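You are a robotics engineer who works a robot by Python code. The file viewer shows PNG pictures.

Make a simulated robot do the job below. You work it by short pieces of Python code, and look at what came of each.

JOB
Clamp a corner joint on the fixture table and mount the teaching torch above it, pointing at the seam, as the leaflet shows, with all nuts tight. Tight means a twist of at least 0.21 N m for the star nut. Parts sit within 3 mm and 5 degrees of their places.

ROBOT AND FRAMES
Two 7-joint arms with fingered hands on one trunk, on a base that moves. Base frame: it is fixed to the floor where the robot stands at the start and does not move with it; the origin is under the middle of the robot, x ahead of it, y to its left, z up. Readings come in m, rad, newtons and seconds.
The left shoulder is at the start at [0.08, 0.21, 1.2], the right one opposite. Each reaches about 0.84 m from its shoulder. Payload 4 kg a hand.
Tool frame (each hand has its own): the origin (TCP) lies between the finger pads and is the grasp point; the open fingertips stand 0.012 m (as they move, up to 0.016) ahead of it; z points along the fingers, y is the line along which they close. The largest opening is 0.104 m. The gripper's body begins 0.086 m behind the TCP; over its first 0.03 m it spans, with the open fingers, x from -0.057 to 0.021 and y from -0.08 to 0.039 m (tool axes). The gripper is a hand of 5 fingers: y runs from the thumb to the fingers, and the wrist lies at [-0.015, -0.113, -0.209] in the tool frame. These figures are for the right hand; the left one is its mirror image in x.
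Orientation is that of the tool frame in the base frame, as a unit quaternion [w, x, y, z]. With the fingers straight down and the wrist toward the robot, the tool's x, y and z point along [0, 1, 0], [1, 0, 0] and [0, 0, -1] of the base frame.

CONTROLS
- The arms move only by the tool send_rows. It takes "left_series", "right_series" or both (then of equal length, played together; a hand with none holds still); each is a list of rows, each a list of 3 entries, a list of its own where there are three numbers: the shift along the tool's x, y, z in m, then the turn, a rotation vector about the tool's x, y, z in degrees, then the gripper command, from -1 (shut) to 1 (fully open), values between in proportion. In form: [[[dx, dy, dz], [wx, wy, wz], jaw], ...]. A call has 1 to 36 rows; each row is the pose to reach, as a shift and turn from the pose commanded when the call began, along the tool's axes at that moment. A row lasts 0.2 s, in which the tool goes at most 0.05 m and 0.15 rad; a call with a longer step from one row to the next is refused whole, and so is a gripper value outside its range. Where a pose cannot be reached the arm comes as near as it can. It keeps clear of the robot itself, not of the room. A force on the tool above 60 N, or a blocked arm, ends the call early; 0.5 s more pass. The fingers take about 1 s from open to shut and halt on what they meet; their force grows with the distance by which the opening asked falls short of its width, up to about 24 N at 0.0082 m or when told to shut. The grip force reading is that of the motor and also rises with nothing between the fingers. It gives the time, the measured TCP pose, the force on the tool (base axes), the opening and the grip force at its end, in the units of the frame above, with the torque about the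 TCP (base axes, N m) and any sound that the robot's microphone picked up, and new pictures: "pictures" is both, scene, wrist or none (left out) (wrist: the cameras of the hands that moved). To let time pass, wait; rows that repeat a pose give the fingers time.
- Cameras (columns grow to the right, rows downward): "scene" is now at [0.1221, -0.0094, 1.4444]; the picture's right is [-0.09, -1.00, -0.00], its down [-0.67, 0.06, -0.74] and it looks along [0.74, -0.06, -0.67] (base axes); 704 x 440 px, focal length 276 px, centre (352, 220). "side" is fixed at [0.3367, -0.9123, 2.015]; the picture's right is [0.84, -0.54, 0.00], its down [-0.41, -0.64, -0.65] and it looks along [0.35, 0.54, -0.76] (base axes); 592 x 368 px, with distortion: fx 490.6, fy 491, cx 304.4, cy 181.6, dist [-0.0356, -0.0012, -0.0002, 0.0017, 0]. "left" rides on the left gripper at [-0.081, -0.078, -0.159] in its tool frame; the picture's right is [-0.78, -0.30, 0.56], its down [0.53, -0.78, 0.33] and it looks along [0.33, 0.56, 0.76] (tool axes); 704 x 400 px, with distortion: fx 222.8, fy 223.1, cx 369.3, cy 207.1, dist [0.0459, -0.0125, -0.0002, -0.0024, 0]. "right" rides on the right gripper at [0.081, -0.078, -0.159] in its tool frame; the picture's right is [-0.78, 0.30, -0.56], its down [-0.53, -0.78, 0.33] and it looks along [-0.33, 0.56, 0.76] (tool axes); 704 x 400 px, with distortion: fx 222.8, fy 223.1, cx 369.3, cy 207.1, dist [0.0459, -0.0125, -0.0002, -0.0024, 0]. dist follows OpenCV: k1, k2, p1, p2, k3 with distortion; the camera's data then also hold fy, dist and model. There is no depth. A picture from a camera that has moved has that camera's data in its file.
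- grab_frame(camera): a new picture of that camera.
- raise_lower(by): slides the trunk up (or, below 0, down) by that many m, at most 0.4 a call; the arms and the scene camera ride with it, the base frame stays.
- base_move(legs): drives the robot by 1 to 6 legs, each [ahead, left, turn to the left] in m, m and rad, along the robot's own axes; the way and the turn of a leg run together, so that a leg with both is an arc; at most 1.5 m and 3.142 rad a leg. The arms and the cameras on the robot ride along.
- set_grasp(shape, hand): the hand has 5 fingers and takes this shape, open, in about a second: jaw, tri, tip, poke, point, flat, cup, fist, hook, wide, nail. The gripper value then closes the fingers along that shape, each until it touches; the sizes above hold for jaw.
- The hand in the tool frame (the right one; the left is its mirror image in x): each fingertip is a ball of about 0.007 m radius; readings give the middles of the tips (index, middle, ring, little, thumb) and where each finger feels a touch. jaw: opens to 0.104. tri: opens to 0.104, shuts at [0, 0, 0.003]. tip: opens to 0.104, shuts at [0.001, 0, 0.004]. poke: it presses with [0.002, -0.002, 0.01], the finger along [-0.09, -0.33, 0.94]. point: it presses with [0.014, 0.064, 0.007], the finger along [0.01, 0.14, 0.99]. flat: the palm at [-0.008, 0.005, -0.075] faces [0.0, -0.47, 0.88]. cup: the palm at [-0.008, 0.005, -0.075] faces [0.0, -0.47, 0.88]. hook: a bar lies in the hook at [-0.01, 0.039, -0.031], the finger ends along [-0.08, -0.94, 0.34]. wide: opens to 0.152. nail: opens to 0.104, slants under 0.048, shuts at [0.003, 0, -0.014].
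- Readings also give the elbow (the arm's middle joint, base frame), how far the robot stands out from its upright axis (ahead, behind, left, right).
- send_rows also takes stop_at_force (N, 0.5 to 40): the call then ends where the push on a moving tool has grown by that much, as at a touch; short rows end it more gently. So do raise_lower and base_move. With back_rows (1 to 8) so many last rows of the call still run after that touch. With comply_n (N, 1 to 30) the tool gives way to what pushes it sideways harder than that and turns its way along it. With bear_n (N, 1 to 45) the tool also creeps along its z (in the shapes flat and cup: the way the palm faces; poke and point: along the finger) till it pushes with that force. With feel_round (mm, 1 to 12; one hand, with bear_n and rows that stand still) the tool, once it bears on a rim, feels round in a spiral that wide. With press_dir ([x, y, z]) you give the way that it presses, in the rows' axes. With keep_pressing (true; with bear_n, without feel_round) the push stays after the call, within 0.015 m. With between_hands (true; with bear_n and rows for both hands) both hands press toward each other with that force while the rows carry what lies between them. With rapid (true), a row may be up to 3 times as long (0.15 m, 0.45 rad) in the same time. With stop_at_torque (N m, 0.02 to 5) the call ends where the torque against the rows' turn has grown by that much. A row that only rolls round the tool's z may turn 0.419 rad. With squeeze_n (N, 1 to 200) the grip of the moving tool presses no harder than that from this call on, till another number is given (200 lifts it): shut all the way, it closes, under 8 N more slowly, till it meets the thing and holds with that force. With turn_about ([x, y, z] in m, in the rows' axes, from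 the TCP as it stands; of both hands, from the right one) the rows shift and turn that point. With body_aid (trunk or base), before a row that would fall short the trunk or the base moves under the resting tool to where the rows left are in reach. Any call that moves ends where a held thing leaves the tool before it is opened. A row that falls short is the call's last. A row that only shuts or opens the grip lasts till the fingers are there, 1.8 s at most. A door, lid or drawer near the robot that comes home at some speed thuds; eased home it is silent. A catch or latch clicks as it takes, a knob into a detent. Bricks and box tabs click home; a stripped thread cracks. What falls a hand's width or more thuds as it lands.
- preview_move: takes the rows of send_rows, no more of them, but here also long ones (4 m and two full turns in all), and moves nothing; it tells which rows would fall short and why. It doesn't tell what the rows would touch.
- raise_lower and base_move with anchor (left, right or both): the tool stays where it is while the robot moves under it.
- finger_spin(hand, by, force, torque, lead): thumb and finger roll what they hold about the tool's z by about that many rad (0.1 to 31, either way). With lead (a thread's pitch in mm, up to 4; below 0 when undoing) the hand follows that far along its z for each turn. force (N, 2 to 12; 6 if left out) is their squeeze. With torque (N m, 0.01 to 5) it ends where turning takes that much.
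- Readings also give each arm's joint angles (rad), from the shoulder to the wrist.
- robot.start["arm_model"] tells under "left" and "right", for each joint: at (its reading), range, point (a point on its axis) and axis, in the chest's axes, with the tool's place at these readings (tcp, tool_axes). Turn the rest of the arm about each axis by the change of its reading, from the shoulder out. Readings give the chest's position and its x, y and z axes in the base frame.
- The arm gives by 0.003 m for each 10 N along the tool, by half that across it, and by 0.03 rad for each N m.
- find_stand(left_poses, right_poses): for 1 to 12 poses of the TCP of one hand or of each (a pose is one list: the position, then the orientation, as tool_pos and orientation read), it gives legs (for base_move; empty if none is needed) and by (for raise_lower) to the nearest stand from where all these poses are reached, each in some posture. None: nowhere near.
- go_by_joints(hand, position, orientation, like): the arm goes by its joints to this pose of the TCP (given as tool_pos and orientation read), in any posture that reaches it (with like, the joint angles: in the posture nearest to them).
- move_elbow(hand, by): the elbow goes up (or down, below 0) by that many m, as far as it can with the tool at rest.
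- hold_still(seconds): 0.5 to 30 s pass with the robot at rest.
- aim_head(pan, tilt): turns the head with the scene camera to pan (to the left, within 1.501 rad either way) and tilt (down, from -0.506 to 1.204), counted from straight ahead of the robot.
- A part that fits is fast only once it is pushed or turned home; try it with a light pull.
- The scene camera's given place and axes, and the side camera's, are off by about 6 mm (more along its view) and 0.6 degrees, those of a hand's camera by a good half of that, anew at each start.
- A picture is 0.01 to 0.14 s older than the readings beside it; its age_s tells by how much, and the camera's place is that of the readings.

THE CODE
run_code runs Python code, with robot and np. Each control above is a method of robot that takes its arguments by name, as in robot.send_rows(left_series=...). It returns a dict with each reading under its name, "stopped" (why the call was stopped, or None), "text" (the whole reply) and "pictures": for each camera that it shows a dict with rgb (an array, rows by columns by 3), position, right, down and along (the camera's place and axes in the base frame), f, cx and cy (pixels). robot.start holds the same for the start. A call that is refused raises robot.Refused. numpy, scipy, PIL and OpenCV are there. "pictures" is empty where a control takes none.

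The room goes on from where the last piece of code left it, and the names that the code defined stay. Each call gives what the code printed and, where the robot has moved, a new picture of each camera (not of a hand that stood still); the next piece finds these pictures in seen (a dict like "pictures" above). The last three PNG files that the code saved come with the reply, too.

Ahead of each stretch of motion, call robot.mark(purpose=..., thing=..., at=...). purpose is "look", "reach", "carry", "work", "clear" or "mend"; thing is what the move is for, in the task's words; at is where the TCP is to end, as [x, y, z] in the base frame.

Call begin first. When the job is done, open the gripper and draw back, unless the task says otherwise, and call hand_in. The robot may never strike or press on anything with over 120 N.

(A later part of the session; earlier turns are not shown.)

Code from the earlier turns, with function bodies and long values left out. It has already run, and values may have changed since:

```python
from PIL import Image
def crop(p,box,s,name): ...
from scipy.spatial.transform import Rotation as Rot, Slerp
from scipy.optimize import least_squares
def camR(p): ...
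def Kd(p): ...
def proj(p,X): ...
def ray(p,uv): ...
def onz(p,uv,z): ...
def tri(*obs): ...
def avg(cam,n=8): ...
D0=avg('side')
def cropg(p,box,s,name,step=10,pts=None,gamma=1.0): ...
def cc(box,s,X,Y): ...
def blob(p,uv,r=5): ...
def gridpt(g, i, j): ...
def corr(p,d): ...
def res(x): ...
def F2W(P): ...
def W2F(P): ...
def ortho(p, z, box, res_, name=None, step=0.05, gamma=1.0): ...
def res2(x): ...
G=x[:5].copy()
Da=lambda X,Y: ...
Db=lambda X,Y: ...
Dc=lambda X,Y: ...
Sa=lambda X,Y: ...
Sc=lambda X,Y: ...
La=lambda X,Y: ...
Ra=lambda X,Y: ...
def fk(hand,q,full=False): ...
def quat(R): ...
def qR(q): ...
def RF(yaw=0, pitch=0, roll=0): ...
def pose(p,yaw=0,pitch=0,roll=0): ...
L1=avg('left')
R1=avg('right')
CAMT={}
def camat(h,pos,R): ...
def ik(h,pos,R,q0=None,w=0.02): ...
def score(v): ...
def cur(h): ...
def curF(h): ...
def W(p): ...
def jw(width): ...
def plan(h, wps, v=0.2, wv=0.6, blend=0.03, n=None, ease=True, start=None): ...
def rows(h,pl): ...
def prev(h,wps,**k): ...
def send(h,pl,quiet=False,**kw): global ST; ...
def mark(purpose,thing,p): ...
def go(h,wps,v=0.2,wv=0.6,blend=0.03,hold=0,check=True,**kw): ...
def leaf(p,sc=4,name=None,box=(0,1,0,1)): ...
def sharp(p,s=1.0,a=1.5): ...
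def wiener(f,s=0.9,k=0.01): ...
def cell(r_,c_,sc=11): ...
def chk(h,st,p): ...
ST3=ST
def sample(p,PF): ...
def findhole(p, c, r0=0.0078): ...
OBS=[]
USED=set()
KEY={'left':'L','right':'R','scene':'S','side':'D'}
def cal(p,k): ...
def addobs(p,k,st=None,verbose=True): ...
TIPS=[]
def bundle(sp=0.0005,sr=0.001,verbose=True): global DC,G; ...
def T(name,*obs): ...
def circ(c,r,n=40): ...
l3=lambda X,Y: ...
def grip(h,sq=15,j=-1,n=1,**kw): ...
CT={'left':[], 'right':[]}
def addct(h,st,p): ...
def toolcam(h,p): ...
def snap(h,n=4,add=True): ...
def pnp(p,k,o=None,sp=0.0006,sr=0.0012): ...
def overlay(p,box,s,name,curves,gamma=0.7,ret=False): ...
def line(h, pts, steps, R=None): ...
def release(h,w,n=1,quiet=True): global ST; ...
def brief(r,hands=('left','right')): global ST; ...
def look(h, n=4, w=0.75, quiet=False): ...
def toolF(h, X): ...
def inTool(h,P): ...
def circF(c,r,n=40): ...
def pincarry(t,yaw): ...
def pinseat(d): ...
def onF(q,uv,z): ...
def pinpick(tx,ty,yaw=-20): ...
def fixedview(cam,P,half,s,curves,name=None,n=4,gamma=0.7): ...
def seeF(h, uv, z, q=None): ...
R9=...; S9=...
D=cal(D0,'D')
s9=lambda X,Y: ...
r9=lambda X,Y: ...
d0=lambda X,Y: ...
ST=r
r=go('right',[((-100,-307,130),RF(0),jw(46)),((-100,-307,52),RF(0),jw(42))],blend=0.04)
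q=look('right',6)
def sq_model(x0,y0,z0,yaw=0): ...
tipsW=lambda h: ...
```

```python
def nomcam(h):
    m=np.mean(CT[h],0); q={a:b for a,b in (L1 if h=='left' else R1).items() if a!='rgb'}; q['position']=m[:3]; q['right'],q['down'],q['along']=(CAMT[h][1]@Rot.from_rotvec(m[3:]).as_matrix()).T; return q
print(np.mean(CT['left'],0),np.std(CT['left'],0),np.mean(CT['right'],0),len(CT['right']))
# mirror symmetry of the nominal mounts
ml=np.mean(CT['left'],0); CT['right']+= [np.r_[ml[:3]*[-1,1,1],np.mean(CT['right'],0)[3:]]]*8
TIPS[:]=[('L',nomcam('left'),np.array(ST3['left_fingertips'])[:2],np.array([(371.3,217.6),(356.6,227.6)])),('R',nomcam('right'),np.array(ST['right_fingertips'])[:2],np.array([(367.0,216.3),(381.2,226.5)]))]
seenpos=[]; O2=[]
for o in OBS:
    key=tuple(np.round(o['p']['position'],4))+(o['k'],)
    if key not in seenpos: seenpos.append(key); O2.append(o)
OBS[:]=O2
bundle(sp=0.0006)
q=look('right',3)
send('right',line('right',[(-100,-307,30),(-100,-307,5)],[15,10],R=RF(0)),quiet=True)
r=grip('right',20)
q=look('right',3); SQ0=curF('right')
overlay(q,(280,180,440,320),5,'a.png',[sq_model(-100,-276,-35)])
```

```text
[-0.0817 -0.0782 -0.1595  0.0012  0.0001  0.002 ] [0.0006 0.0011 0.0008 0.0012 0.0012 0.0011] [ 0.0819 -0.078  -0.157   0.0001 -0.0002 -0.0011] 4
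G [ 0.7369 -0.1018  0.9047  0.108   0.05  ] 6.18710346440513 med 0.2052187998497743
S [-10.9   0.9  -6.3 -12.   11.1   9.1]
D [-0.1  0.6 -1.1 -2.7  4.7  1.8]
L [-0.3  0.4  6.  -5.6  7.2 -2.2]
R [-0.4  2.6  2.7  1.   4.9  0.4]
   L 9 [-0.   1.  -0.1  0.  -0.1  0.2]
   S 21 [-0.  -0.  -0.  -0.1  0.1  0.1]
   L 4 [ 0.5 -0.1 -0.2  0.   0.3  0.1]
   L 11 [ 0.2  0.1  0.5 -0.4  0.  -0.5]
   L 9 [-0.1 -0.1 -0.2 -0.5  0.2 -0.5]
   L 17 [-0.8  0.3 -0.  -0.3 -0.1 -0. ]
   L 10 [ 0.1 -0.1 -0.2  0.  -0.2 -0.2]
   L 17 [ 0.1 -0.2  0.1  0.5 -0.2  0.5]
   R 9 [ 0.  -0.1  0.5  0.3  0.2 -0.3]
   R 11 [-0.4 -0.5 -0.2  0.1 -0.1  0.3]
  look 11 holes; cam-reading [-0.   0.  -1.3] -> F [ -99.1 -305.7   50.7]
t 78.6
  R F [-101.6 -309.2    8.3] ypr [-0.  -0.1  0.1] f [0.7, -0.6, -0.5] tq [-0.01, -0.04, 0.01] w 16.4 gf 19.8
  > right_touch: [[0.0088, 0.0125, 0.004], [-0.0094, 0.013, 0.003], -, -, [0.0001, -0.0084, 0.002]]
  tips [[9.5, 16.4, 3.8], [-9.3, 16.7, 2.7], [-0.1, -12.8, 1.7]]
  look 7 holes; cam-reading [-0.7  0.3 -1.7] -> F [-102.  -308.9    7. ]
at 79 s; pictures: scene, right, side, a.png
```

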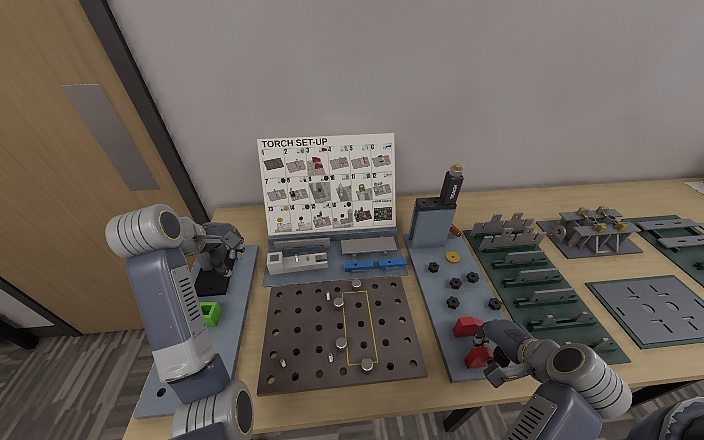

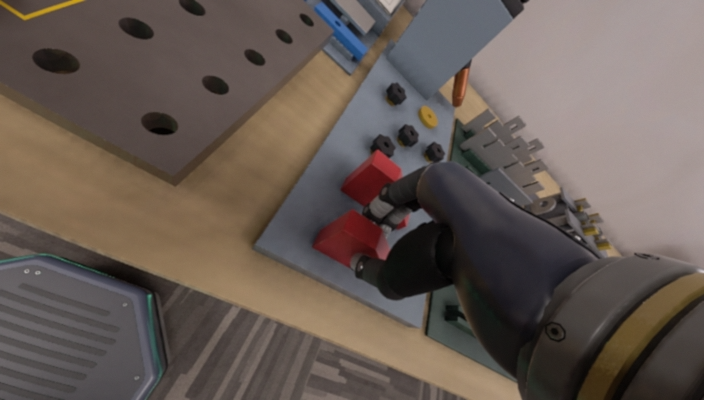

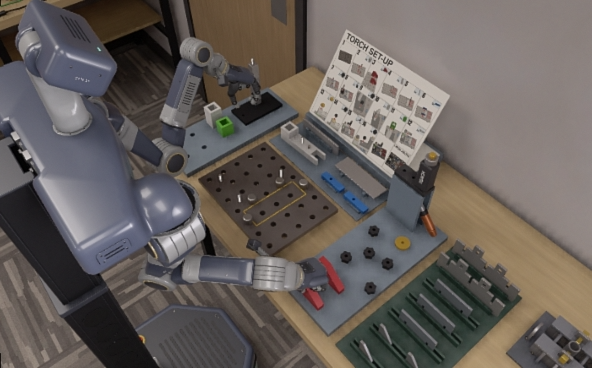

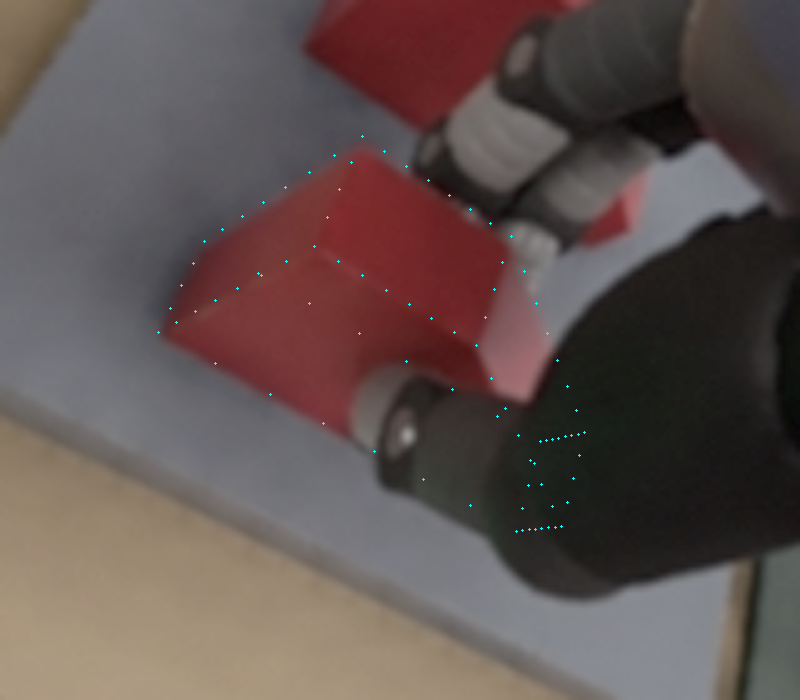

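```python
def sq_model(x0,y0,z0,yaw=0):
    pr=np.array([(0,0),(0,60),(-30,60),(-86.5,15),(-86.5,0),(0,0)],float); P=[]
    for xx in (-10,10):
        for a,b in zip(pr[:-1],pr[1:]):
            for t in np.linspace(0,1,8): P.append((xx,*(a+(b-a)*t)))
    for a in pr: 
        for xx in (-5,0,5): P.append((xx,*a))
    return W(np.array(P)@Rot.from_euler('z',yaw,degrees=True).as_matrix().T+[x0,y0,z0])
def W2T(h,X): p0,R0_=cur(h); return (X-p0)@R0_
def T2W(h,X): p0,R0_=cur(h); return p0+X@R0_.T
HELD=W2T('right',sq_model(-100.2,-276.4,-34.5))
tgt=SQ0+[150,200,34.5]; print(tgt)
mark('carry','red square',tgt)
p0=curF('right')
r=go('right',[(p0+[0,0,32],None)],v=0.08)
r=go('right',[(p0+[0,5,82],None),((-85,-190,92),None),(tgt+[0,0,48],None),(tgt+[0,0,28],None)],blend=0.025,v=0.18)
q=look('right',4)
hc=lambda pts:[np.vstack([circF((x_,y_,0),7.75,24) for x_,y_ in pts])]
overlay(q,(270,180,440,320),5,'a.png',[T2W('right',HELD)]+hc([(50,-100),(50,-150)]))
a=fixedview('scene',tgt,(30,28),9,[T2W('right',HELD)]+hc([(50,-100),(50,-150)]))
b=fixedview('side',tgt,(30,28),9,[T2W('right',HELD)]+hc([(50,-100),(50,-150)]))
Image.fromarray(np.hstack([a,b])).save('b.png')
```

```text
[  47.9522 -108.8925   41.5366]
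t 80.0
  R F [-101.6 -308.2   38.4] ypr [-0.  -0.1  0.1] f [0.5, -0.8, -2.3] tq [-0.01, 0.02, 0.04] w 16.5 gf 19.9
  > right_touch: [[0.0086, 0.012, 0.0043], [-0.0092, 0.0119, 0.0037], -, -, [-0.0003, -0.0083, 0.0017]]
t 82.9
  R F [  47.  -109.    70.9] ypr [ 0.1  0.2 -0.1] f [-0.2, -0.1, -2.7] tq [0.03, 0.01, -0.01] w 16.5 gf 20.2
  > right_touch: [[0.0097, 0.0119, 0.0037], [-0.009, 0.0126, 0.004], -, -, [0.0001, -0.0081, 0.0016]]
  look 13 holes; cam-reading [ 0.7  0.  -1. ] -> F [  47.5 -109.1   70.1]
at 83 s; pictures: scene, right, side, a.png, b.png
```

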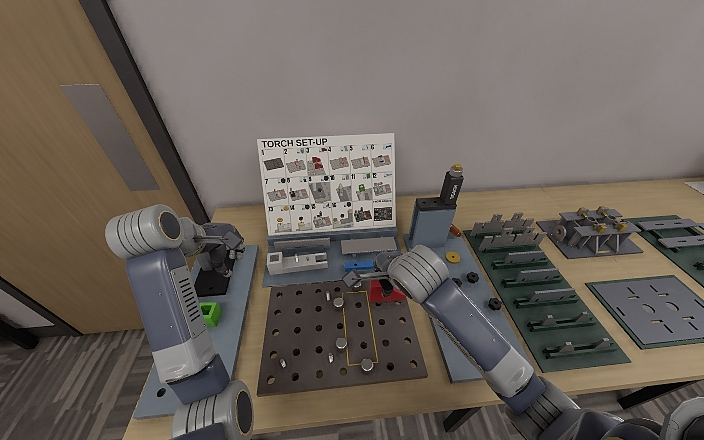

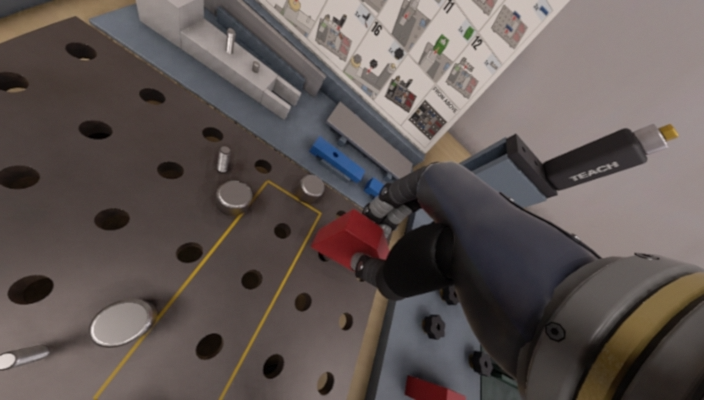

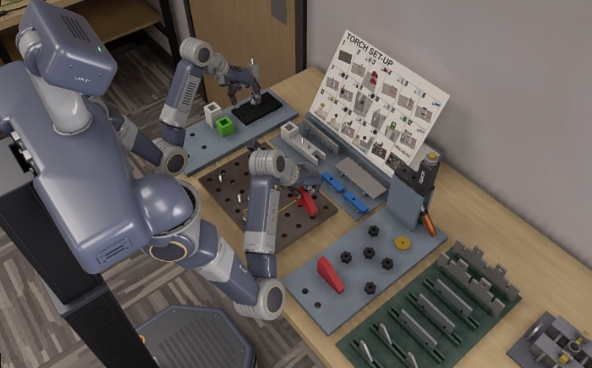

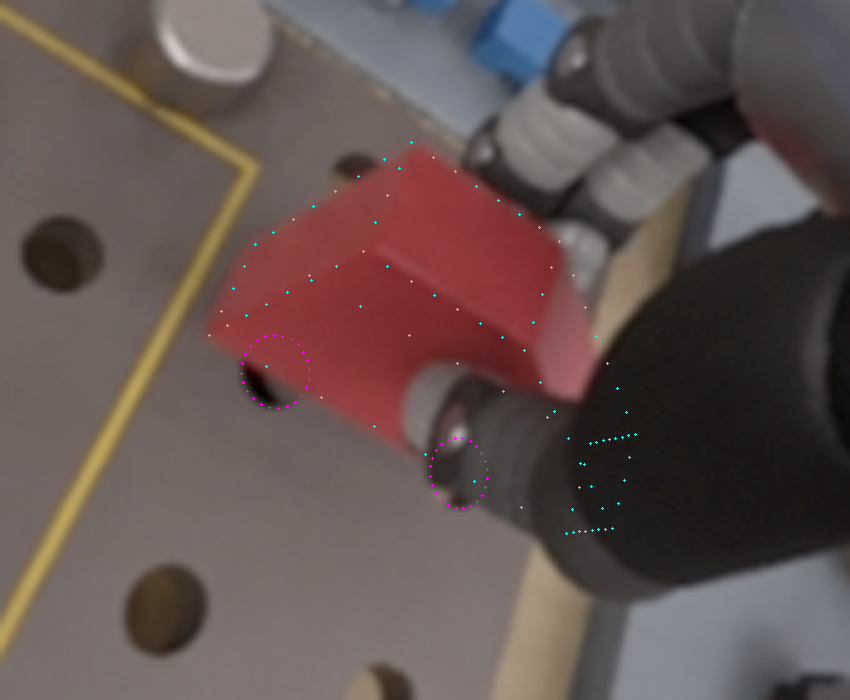

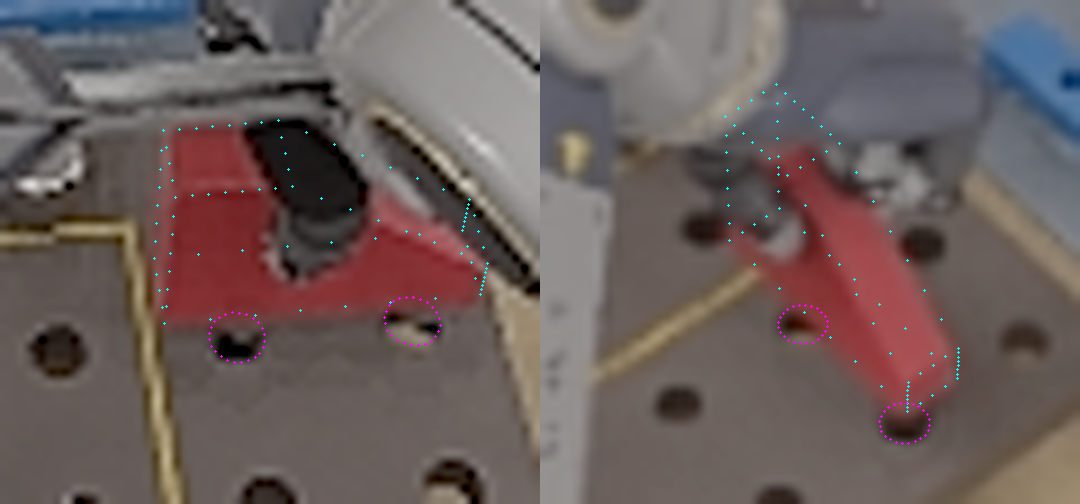

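```python
def fitpose(obs,p0,r0=(0,0,0),sp=5.,sr=5.):
    # obs: list of (cam, model point mm, pixel, sigma); returns position (mm, F) and rotvec (deg, F)
    def f(x):
        Rm=Rot.from_rotvec(x[3:],degrees=True).as_matrix()
        o=[(proj(c,W(Rm@np.array(m,float)+x[:3]))[0]-uv)/s for c,m,uv,s in obs]
        return np.r_[np.concatenate(o),(x[:3]-p0)/sp,(x[3:]-np.array(r0))/sr]
    s=least_squares(f,np.r_[p0,r0],loss='soft_l1'); print('pose',np.round(s.x,2),'res',np.round(s.fun[:-6],1)); return s.x
Sx=cal(avg('scene',4),'S'); u=proj(Sx,W(tgt))[0].astype(int); so=(u[0]-30,u[1]-28)
hp=lambda X,Y:cc((270,180),5,X,Y); sp_=lambda X,Y:cc(so,9,X,Y)
ob_=[(q,(10,0,60),hp(417,143),.4),(q,(-10,0,60),hp(377,246),.4),(q,(-10,0,0),hp(203,333),.4),(q,(10,-30,60),hp(565,248),.6),(q,(-10,-30,60),hp(530,348),.6),
(Sx,(-10,0,0),sp_(163,327),.4),(Sx,(-10,-86.5,0),sp_(480,303),.4),(Sx,(-10,0,60),sp_(176,196),.4),(Sx,(10,0,60),sp_(171,128),.4)]
xp=fitpose(ob_,np.array([50,-76.4,28.]))
Rm=Rot.from_rotvec(xp[3:],degrees=True).as_matrix(); print('pegs',xp[:3]+Rm@[0,-23.6,-15],xp[:3]+Rm@[0,-73.6,-15])
for y_ in (-.3,-.35): print(findhole(cal(avg('side',4),'D'),(-.1,y_,-.0345)))
```

```text
pose [ 49.4  -75.96  27.75   2.16   1.53  -0.47] res [ 1.7 -0.6 -0.9  0.8  0.8  0.7 -1.1 -1.7 -0.4  0.4 -0.3 -0.5 -1.   0.7  1.2 -1.2 -0.6 -0.2]
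pegs [ 48.7976 -98.9711  11.8736] [  48.3582 -148.9338    9.9924]
(array([-0.1005, -0.3003, -0.0345]), np.float64(0.008029159350882175), np.float64(0.0001276028623147722))
(array([-0.1006, -0.3504, -0.0345]), np.float64(0.008155170079510141), np.float64(0.00013424051909503208))
at 83 s; pictures: none, as the robot has not moved
```

```python
RG=lambda: Rot.from_euler('z',G[3]).as_matrix()
def toolfor(h,xp,tp,tr=(0,0,0)):
    # tool pose (F mm, R world) that brings an object now at xp (pos, rotvec deg) to tp,tr
    dR=Rot.from_rotvec(tr,degrees=True).as_matrix()@Rot.from_rotvec(xp[3:],degrees=True).as_matrix().T
    p=np.array(tp,float)+dR@(curF(h)-xp[:3]); return p,RG()@dR@RG().T@cur(h)[1]
xq=xp.copy(); xq[3:]=[2.0,1.0,-0.4]
p,R_=toolfor('right',xq,(50,-76.2,0)); print(p)
r=send('right',line('right',[p+[0,0,21],p+[0,0,5],p+[0,0,-3]],[3,4,2],R=R_),stop_at_force=7)
q=look('right',3)
a=fixedview('scene',tgt,(30,28),9,[sq_model(50,-76.2,0)])
b=fixedview('side',tgt,(30,28),9,[sq_model(50,-76.2,0)])
Image.fromarray(np.hstack([a,b])).save('b.png')
```

```text
[  47.5487 -107.8236   43.468 ]
t 85.1
  R F [  47.  -107.5   43.8] ypr [ 0.5  1.  -2. ] f [0.4, -0.4, 1.9] tq [0.04, 0.03, 0.01] w 16.6 gf 20.4
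  > right_touch: [[0.0078, 0.0127, 0.0038], [-0.0072, 0.0122, 0.0034], -, -, [0.0016, -0.0085, 0.0017]]
  look 11 holes; cam-reading [ 1.5 -0.1 -1.5] -> F [  48.1 -107.7   42.7]
at 85 s; pictures: scene, right, side, b.png
```

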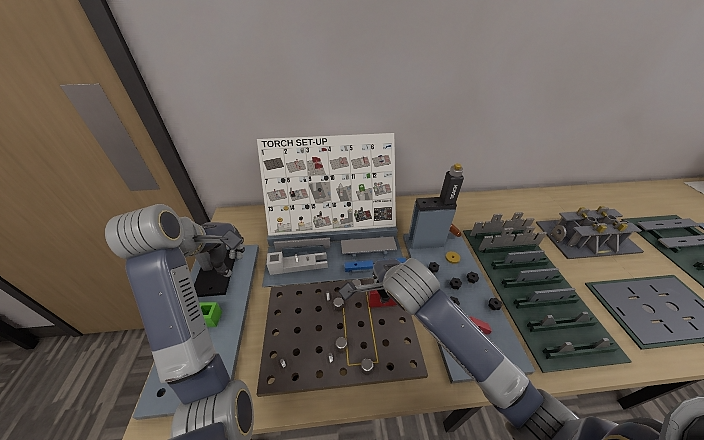

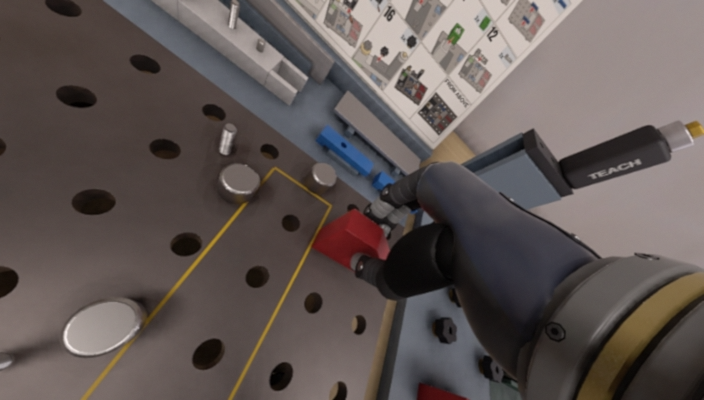

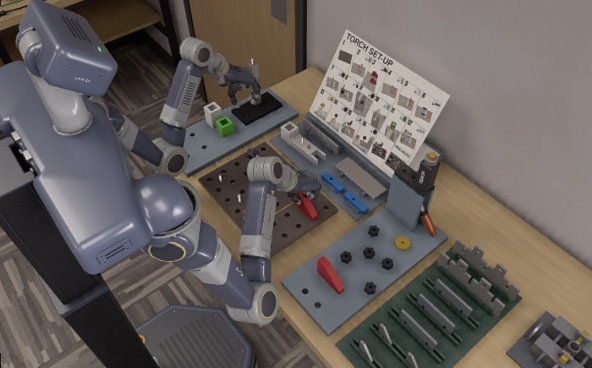

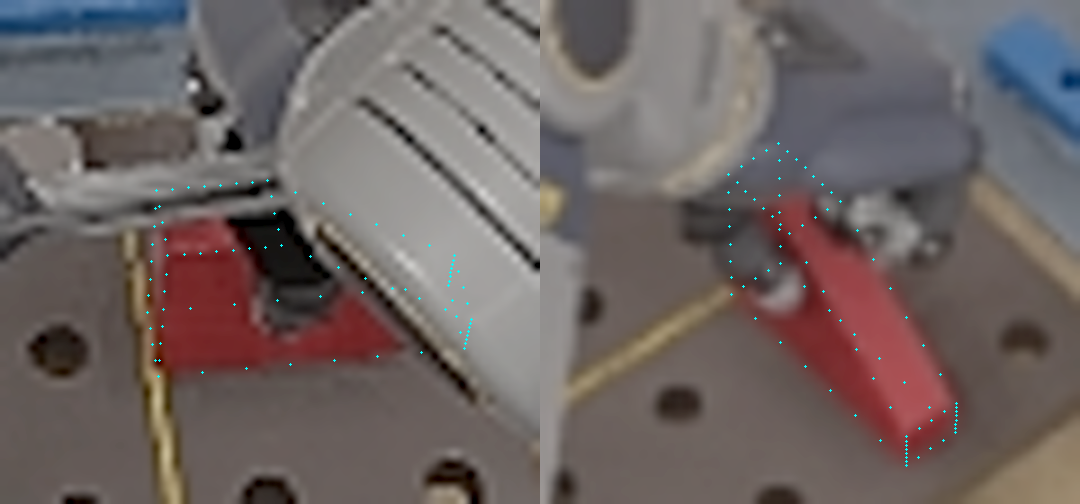

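```python
USED|={(1,-2),(1,-3)}
p0=curF('right'); mark('clear','red square',p0+[0,0,45]); release('right',40)
mark('reach','red square',(-30.5,-311,4))
r=go('right',[(p0+[0,0,55],None),((-20,-280,95),RF(0)),((-30.5,-310,80),None),((-30.5,-310,45),None)],blend=0.025)
q=look('right',3)
send('right',line('right',[(-30.5,-310,20),(-30.5,-310,3)],[13,9],R=RF(0)),quiet=True)
r=grip('right',22)
q=look('right',3); SQ0=curF('right')
HELD=W2T('right',sq_model(-30.5,-276.4,-34.5))
tgt=SQ0+[-19.5,200.2,34.5]
mark('carry','red square',tgt)
p0=curF('right')
r=go('right',[(p0+[0,0,32],None)],v=0.08)
r=go('right',[(p0+[0,5,80],None),(tgt+[0,-40,48],None),(tgt+[0,0,42],None),(tgt+[0,0,28],None)],blend=0.025,v=0.18)
q=look('right',4)
overlay(q,(270,180,440,320),5,'a.png',[T2W('right',HELD)]+hc([(-50,-100),(-50,-150)]))
a=fixedview('scene',tgt,(30,28),9,[T2W('right',HELD)]+hc([(-50,-100),(-50,-150)]))
b=fixedview('side',tgt,(30,28),9,[T2W('right',HELD)]+hc([(-50,-100),(-50,-150)]))
Image.fromarray(np.hstack([a,b])).save('b.png')
```

```text
t 89.1
  R F [ -32.3 -310.7   44.5] ypr [ 0.1  0.2 -0.2] f [-0.1, 0.2, -0.4] tq [0.02, 0.05, -0.01] w 41.1 gf 0.1
  look 6 holes; cam-reading [ 0.3  1.3 -1.1] -> F [ -32.  -309.8   43.7]
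t 92.3
  R F [ -30.  -311.7    5. ] ypr [ 0.1 -0.3 -0.1] f [2.2, 0.5, 0.1] tq [0.01, -0.03, -0.02] w 14.0 gf 22.0
  > right_touch: [[0.0099, 0.0093, 0.0035], [-0.0077, 0.0093, 0.0049], -, -, [0.0007, -0.0108, 0.0021]]
  tips [[10.1, 13.4, 4.5], [-7.1, 12.7, 3.4], [1.2, -15.6, 3.0]]
  look 4 holes; cam-reading [-0.2  0.5 -1.1] -> F [ -30.1 -311.3    4.2]
t 93.8
  R F [ -30.4 -311.7   36.3] ypr [ 0.1 -0.3  0. ] f [-0.8, 0.1, -2.4] tq [0.02, 0.03, 0.04] w 13.8 gf 21.6
  > right_touch: [[0.0079, 0.0085, 0.0042], [-0.0088, 0.0088, 0.004], -, -, [0.0002, -0.0108, 0.0026]]
t 96.9
  R F [ -47.6 -111.2   67.3] ypr [-0. -0.  0.] f [0.9, 0.9, -3.0] tq [0.02, 0.0, -0.01] w 13.7 gf 21.6
  > right_touch: [[0.0085, 0.009, 0.004], [-0.0087, 0.0087, 0.0032], -, -, [0.0002, -0.0116, 0.002]]
  look 18 holes; cam-reading [ 0.1  0.5 -1.4] -> F [ -47.5 -110.9   66.2]
at 97 s; pictures: scene, right, side, a.png, b.png
```

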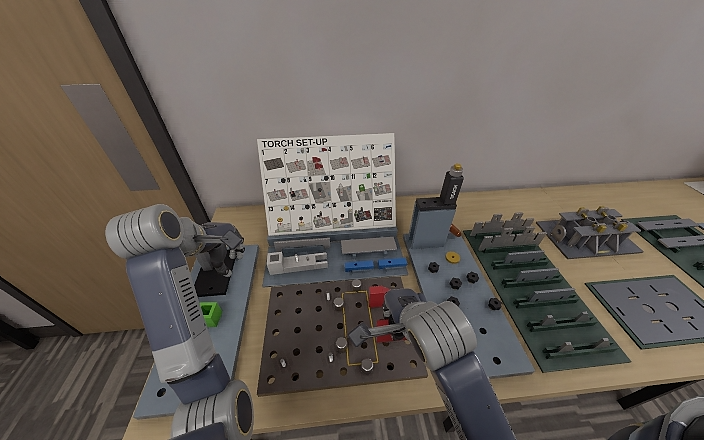

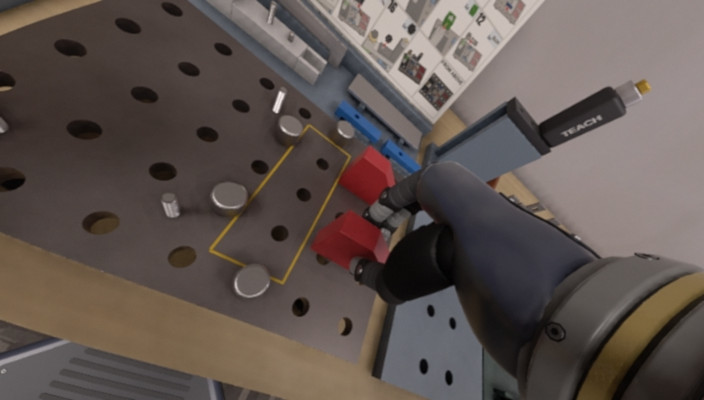

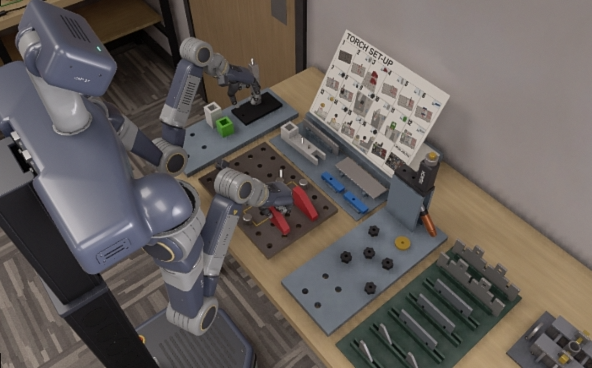

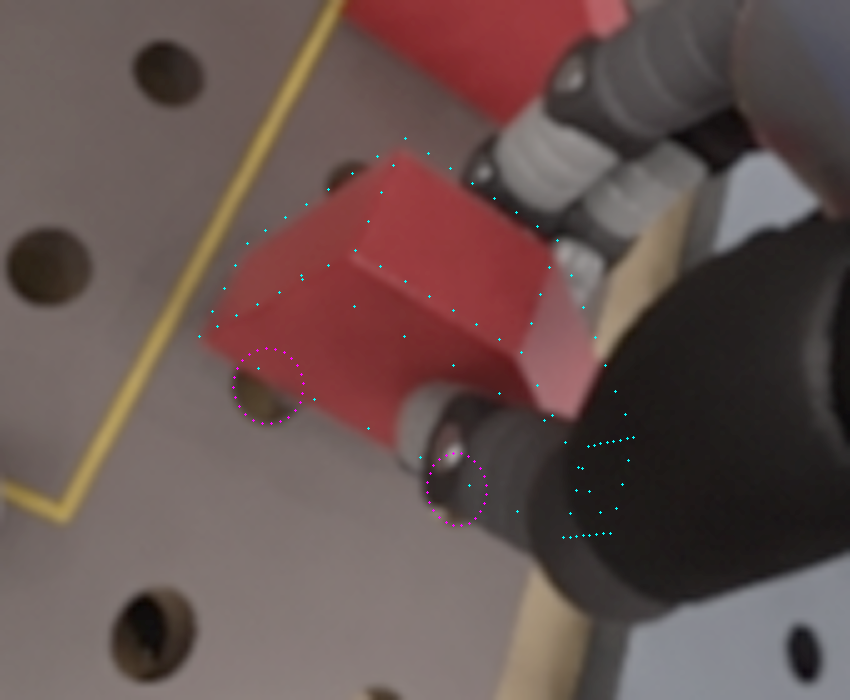

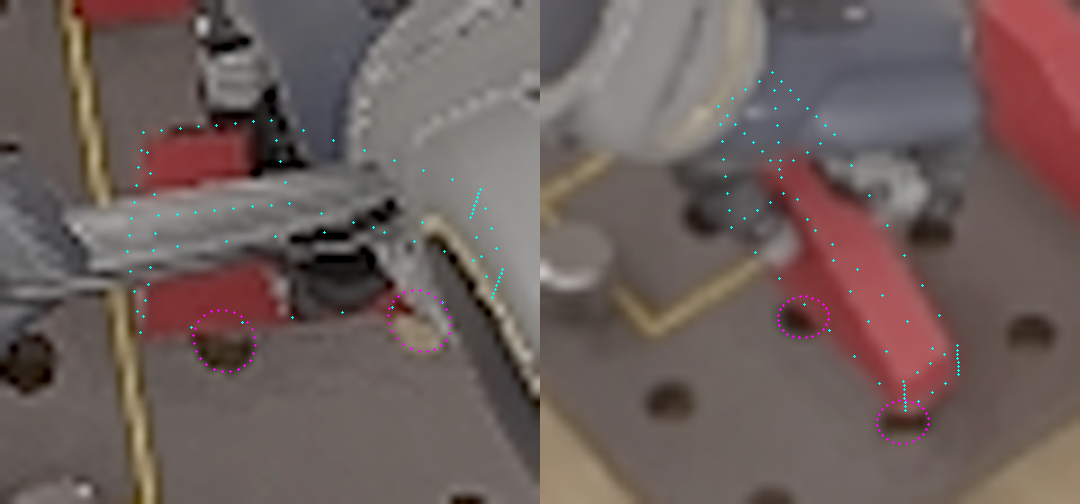

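```python
def fcam(cam,P,half,s,n=3):
    p=cal(avg(cam,n),KEY[cam]); u=proj(p,W(P))[0].astype(int); o=(max(0,u[0]-half[0]),max(0,u[1]-half[1])); return p,(lambda X,Y:cc(o,s,X,Y))
Dx,dp=fcam('side',tgt,(30,28),9)
ob_=[(q,(10,0,60),hp(403,150),.4),(q,(-10,0,60),hp(354,260),.4),(q,(-10,0,0),hp(198,342),.4),(q,(10,-30,60),hp(551,253),.6),(q,(-10,-30,60),hp(520,360),.6),
(Dx,(-10,-86.5,0),dp(905-540,414),.4),(Dx,(10,-86.5,15),dp(957-540,347),.4),(Dx,(-10,-86.5,15),dp(903-540,384),.5)]
xp=fitpose(ob_,np.array([-50,-76.4,28.]),sr=1.5)
p,R_=toolfor('right',xp,(-50,-76.2,0)); print(p)
r=send('right',line('right',[p+[0,0,21],p+[0,0,5],p+[0,0,-3]],[3,4,2],R=R_),stop_at_force=7)
q=look('right',3)
b=fixedview('side',tgt,(30,28),9,[sq_model(-50,-76.2,0)],'b.png')
```

```text
pose [-48.48 -76.23  26.76   0.35  -0.5    0.23] res [ 0.  -1.1 -0.2  0.5 -0.1  0.2  1.4 -1.4 -0.4  0.6  0.1  0.1  0.   0.8  0.1  0.5]
[ -48.778  -110.5992   39.6799]
t 98.6 STOP: stopped in row 6 (right hand): the force on the tool changed by as much as was asked; the commanded pose now l
  R F [ -50.2 -111.5   54.3] ypr [-0.4 -0.5 -0.3] f [1.0, -0.6, 0.9] tq [0.01, -0.03, 0.0] w 13.6 gf 22.1
  > right_touch: [[0.0088, 0.0088, 0.0042], [-0.0089, 0.0087, 0.0038], -, -, [-0.0015, -0.0109, 0.0018]]
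  look 17 holes; cam-reading [ 0.4  0.1 -0.5] -> F [ -49.8 -111.4   53.9]
at 99 s; pictures: scene, right, side, b.png
```

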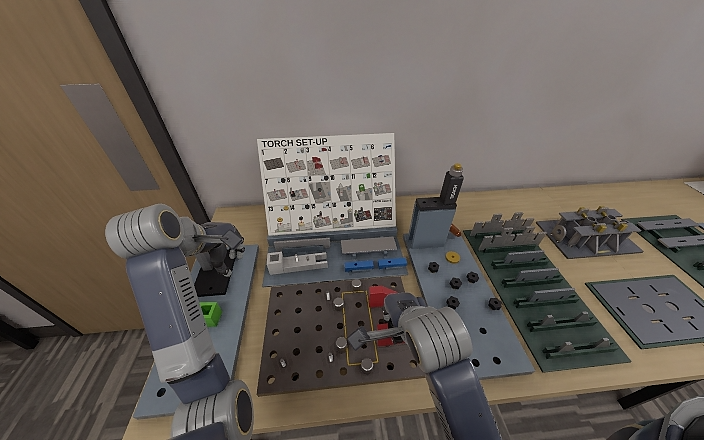

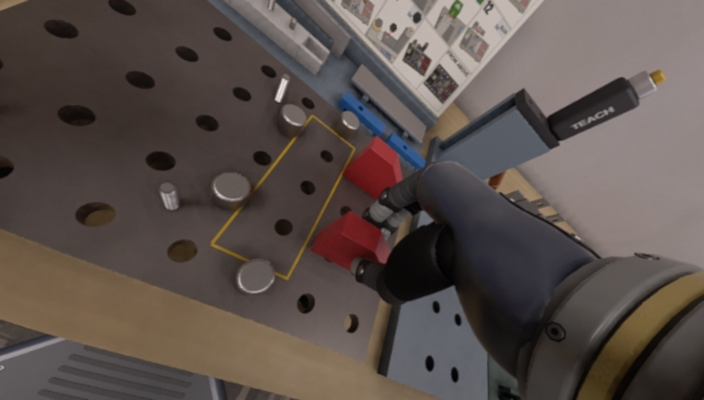

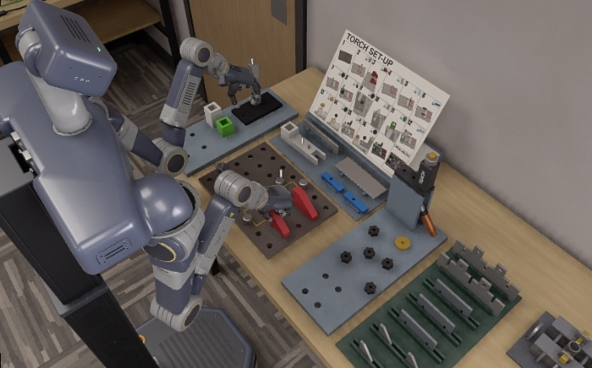

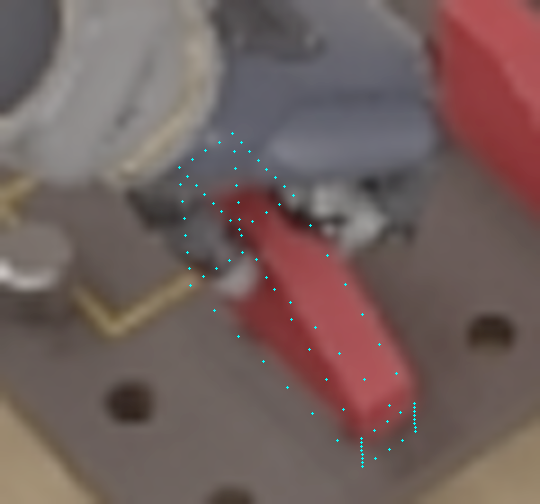

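```python
p0=curF('right')
r=send('right',line('right',[p0+[1.3,0.8,0],p0+[1.3,0.8,-12],p0+[1.3,0.8,-17.5]],[1,3,2]),stop_at_force=7)
q=look('right',3)
b=fixedview('side',tgt,(30,28),9,[sq_model(-50,-76.2,0)],'b.png')
```

```text
t 100.1 STOP: stopped in row 5 (right hand): the force on the tool changed by as much as was asked; the commanded pose now l
  R F [ -49.9 -111.4   54.4] ypr [-0.5 -0.5 -0.3] f [-0.2, -0.4, 0.5] tq [-0.01, 0.02, -0.03] w 13.2 gf 22.2
  > right_touch: [[0.0076, 0.0082, 0.0034], [-0.0096, 0.009, 0.0037], -, -, [-0.0007, -0.0119, 0.003]]
  look 17 holes; cam-reading [ 0.9  0.1 -0.8] -> F [ -49.3 -111.3   53.8]
at 100 s; pictures: scene, side, b.png
```

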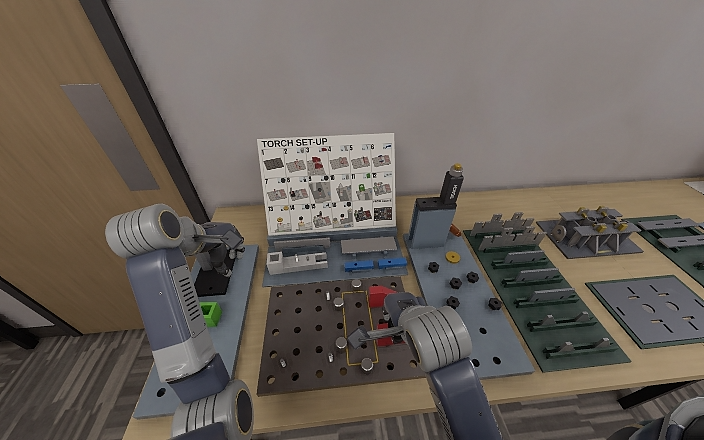

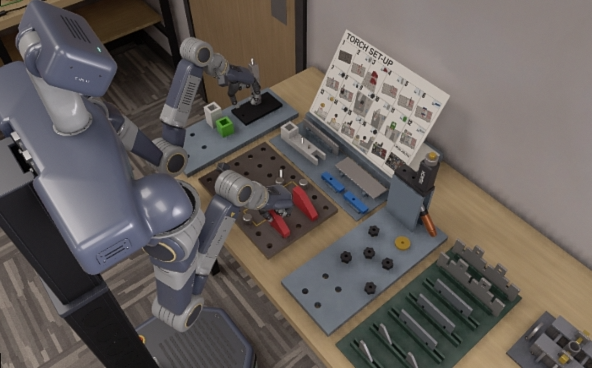

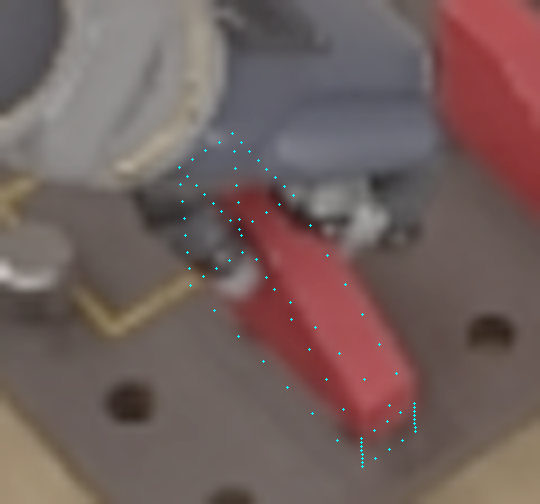

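```python
q=look('right',8)
m=sq_model(-50,-76.2,14.5)
overlay(q,(300,200,400,280),10,'a.png',[m])
a=fixedview('scene',(-50,-115,30),(22,22),14,[m],n=8)
b=fixedview('side',(-50,-115,30),(22,22),14,[m],n=8)
Image.fromarray(np.hstack([a,b])).save('b.png')
```

```text
look 17 holes; cam-reading [ 0.2  0.1 -0.2] -> F [ -49.1 -111.3   53.6]
at 100 s; pictures: a.png, b.png
```

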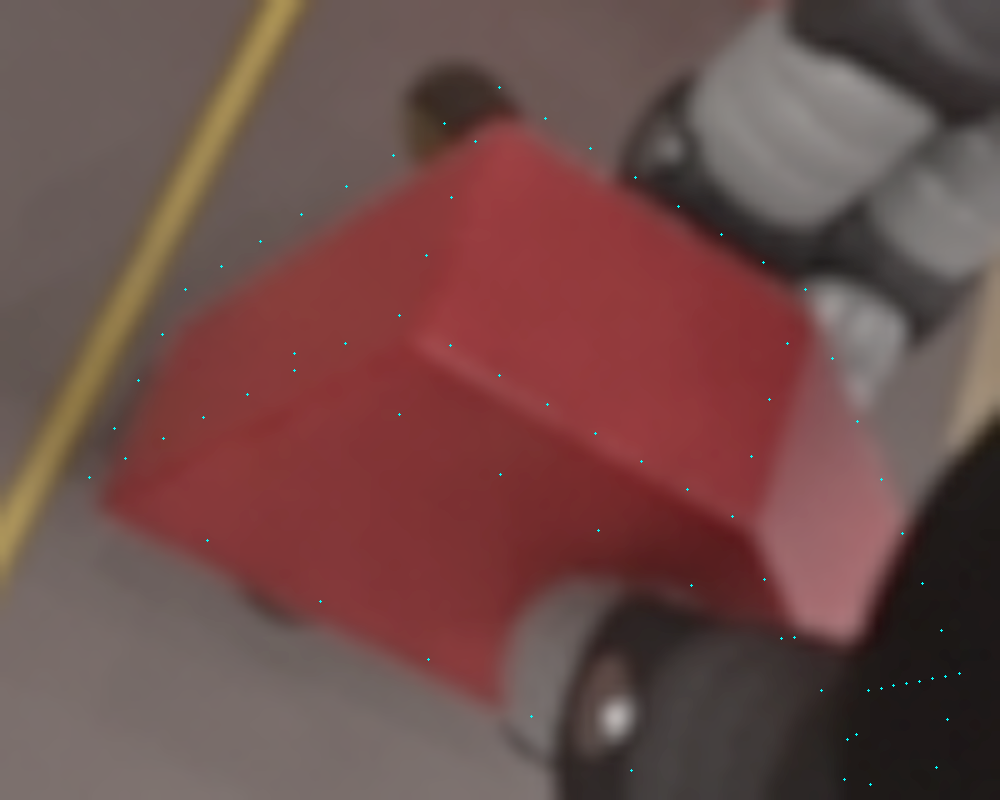

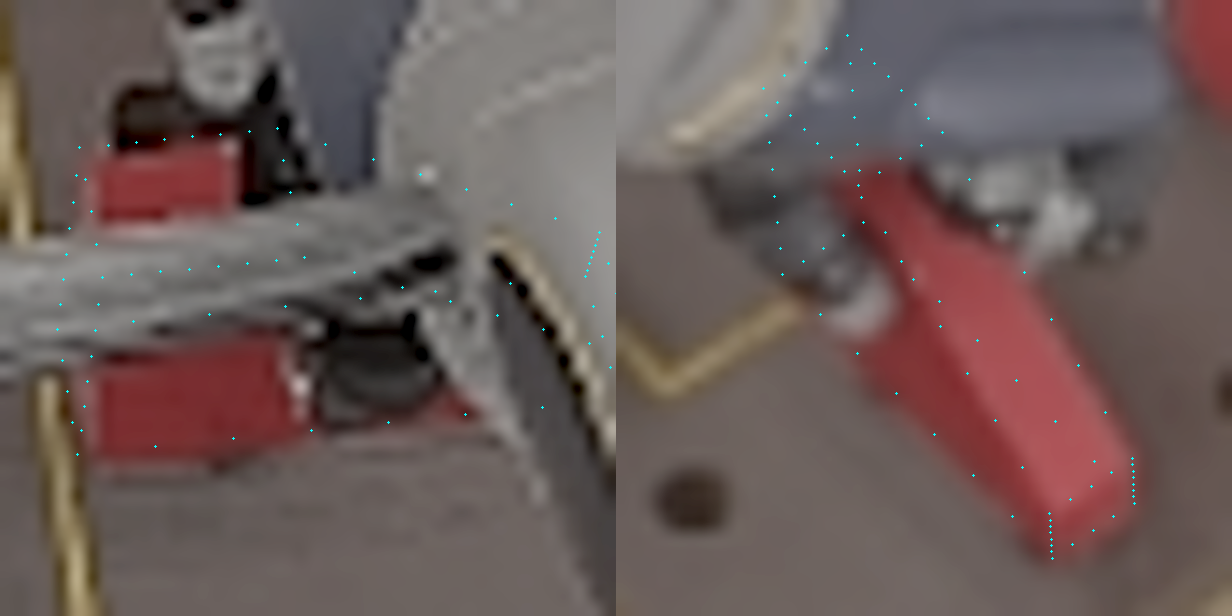

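```python
hp10=lambda X,Y:cc((300,200),10,X,Y)
Sx,sp_=fcam('scene',(-50,-115,30),(22,22),14,6); Dx,dp=fcam('side',(-50,-115,30),(22,22),14,6)
ob_=[(q,(10,0,60),hp10(510,112),.4),(q,(-10,0,60),hp10(412,342),.4),(q,(-10,0,0),hp10(93,507),.4),(q,(10,0,0),hp10(185,327),.6),(q,(10,-30,60),hp10(812,312),.6),(q,(-10,-30,60),hp10(748,530),.6),
(Sx,(-10,0,0),sp_(97,468),.4),(Sx,(10,0,60),sp_(92,155),.4),(Dx,(-10,-86.5,0),dp(1055-616,572),.4),(Dx,(10,-86.5,15),dp(1143-616,468),.4)]
xp=fitpose(ob_,np.array([-50,-76.4,14.5]),sr=1.5)
OT=(W2T('right',W(xp[:3])),cur('right')[1].T@RG()@Rot.from_rotvec(xp[3:],degrees=True).as_matrix())
def objpose(h,OT):
    return np.r_[W2F(T2W(h,OT[0]))*1000,Rot.from_matrix(RG().T@cur(h)[1]@OT[1]).as_rotvec(degrees=True)]
p,R_=toolfor('right',xp,(-50,-76.2,0)); p0=curF('right')
mark('mend','red square',p)
r=send('right',line('right',[p0+[0,0,2.5],(p[0],p[1],p0[2]+2.5)],[3,2],R=R_))
q=look('right',3); print(objpose('right',OT))
```

```text
pose [-51.92 -78.03  13.37   0.14   1.23   0.76] res [-0.7  0.3  0.8 -0.3  0.7  0.4  0.2 -1.3 -0.2 -0.6 -0.4  0.8 -0.9  0.1  0.   0.   0.1 -0.3 -1.2  0.4]
t 100.8
  R F [ -48.3 -109.1   55.4] ypr [-1.4  0.5 -0.3] f [0.5, -0.1, -2.6] tq [0.01, -0.02, -0.03] w 13.1 gf 22.1
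  > right_touch: [[0.0074, 0.0081, 0.0046], [-0.0096, 0.008, 0.0038], -, -, [-0.0006, -0.0123, 0.0025]]
  look 17 holes; cam-reading [-0.1  0.8 -0.4] -> F [ -48.3 -108.6   55.1]
[-49.7485 -75.3549  14.7297   0.0097   0.0775  -0.104 ]
at 101 s; pictures: scene, side
```

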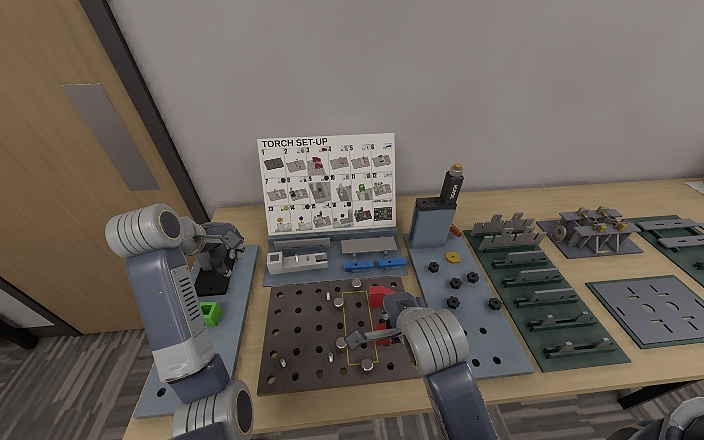

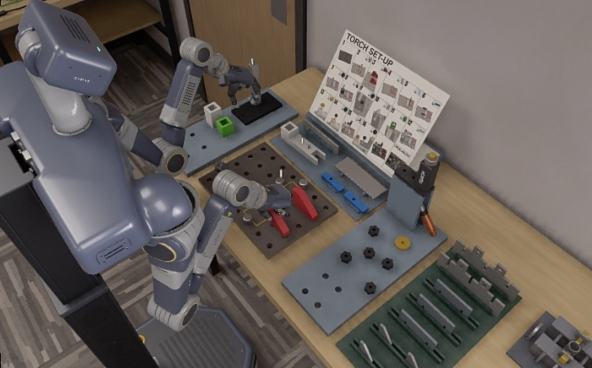

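```python
p0=curF('right'); mark('carry','red square',p0+[0,0,-15])
r=send('right',line('right',[p0+[0,-0.4,-4],p0+[0,-0.4,-13],p0+[0,-0.4,-18.5]],[2,3,2]),stop_at_force=7)
q=look('right',3); print(objpose('right',OT))
b=fixedview('side',(-50,-115,30),(22,22),14,[sq_model(-50,-76.2,0)],'b.png')
```

```text
t 102.9
  R F [ -48.6 -109.6   40. ] ypr [-1.2  0.7 -0.4] f [1.8, -1.2, 3.2] tq [0.02, 0.02, 0.02] w 13.1 gf 22.1
  > right_touch: [[0.0083, 0.0082, 0.0035], [-0.0092, 0.0085, 0.0042], -, -, [-0.0005, -0.0121, 0.0029]]
  look 16 holes; cam-reading [ 0.4 -0.1 -0.3] -> F [ -48.4 -109.7   39.8]
[-49.7233 -76.4677  -0.5838   0.0705  -0.1309  -0.0314]
at 103 s; pictures: scene, right, side, b.png
```

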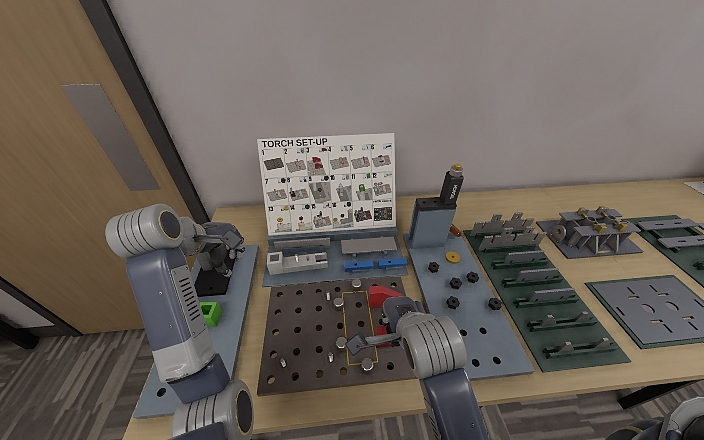

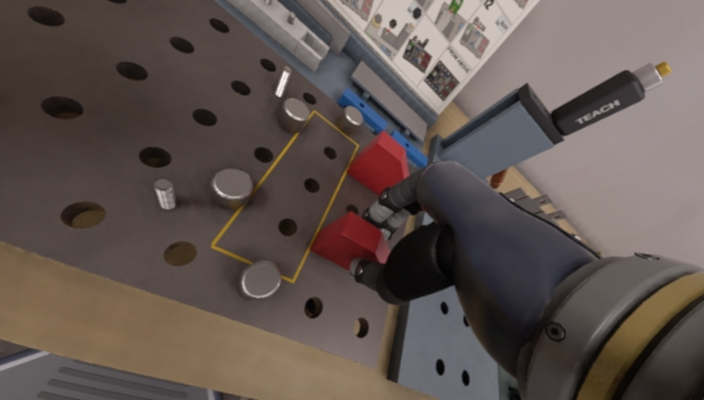

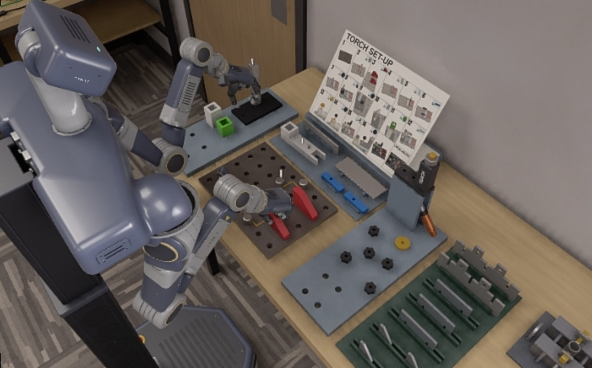

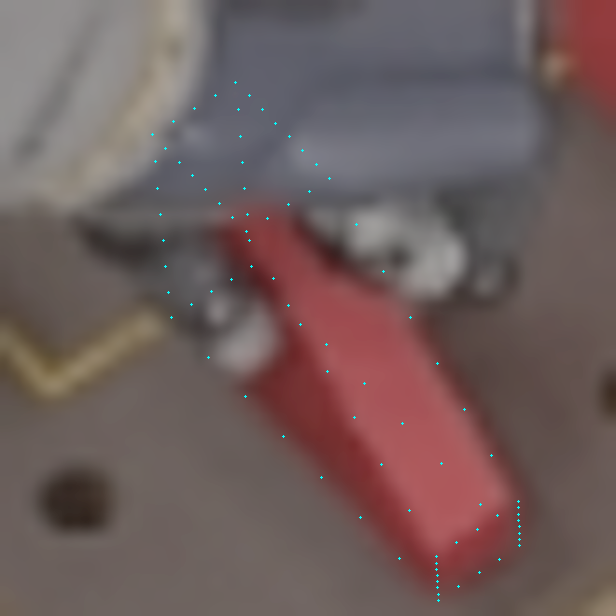

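```python
USED|={(-1,-2),(-1,-3)}
p0=curF('right'); mark('clear','red square',p0+[0,0,55]); release('right',38)
mark('reach','base plate',(276,-110,-27))
r=go('right',[(p0+[0,0,70],None),((130,-110,130),RF(0),jw(55)),((250,-110,95),RF(0),jw(66))],blend=0.03)
qR_=look('right',8); qL_=look('left',8)
cropg(qR_,(150,40,450,300),5,'a.png',step=20,gamma=.8); cropg(qL_,(370,0,704,240),4,'b.png',step=20,gamma=.7)
```

```text
t 109.0
  R F [ 249.9 -106.6   92.9] ypr [ 0.5 -0.1  0.1] f [-0.4, -0.1, 0.8] tq [0.02, 0.02, 0.01] w 65.8 gf 0.0
  look 0 holes; cam-reading [-0.6 -1.1 -1.5] -> F [ 249.6 -107.1   92.1]
  look 10 holes; cam-reading [0.8 0.2 0.8] -> F [ 99.8 230.2 141.7]
at 109 s; pictures: scene, right, side, a.png, b.png
```

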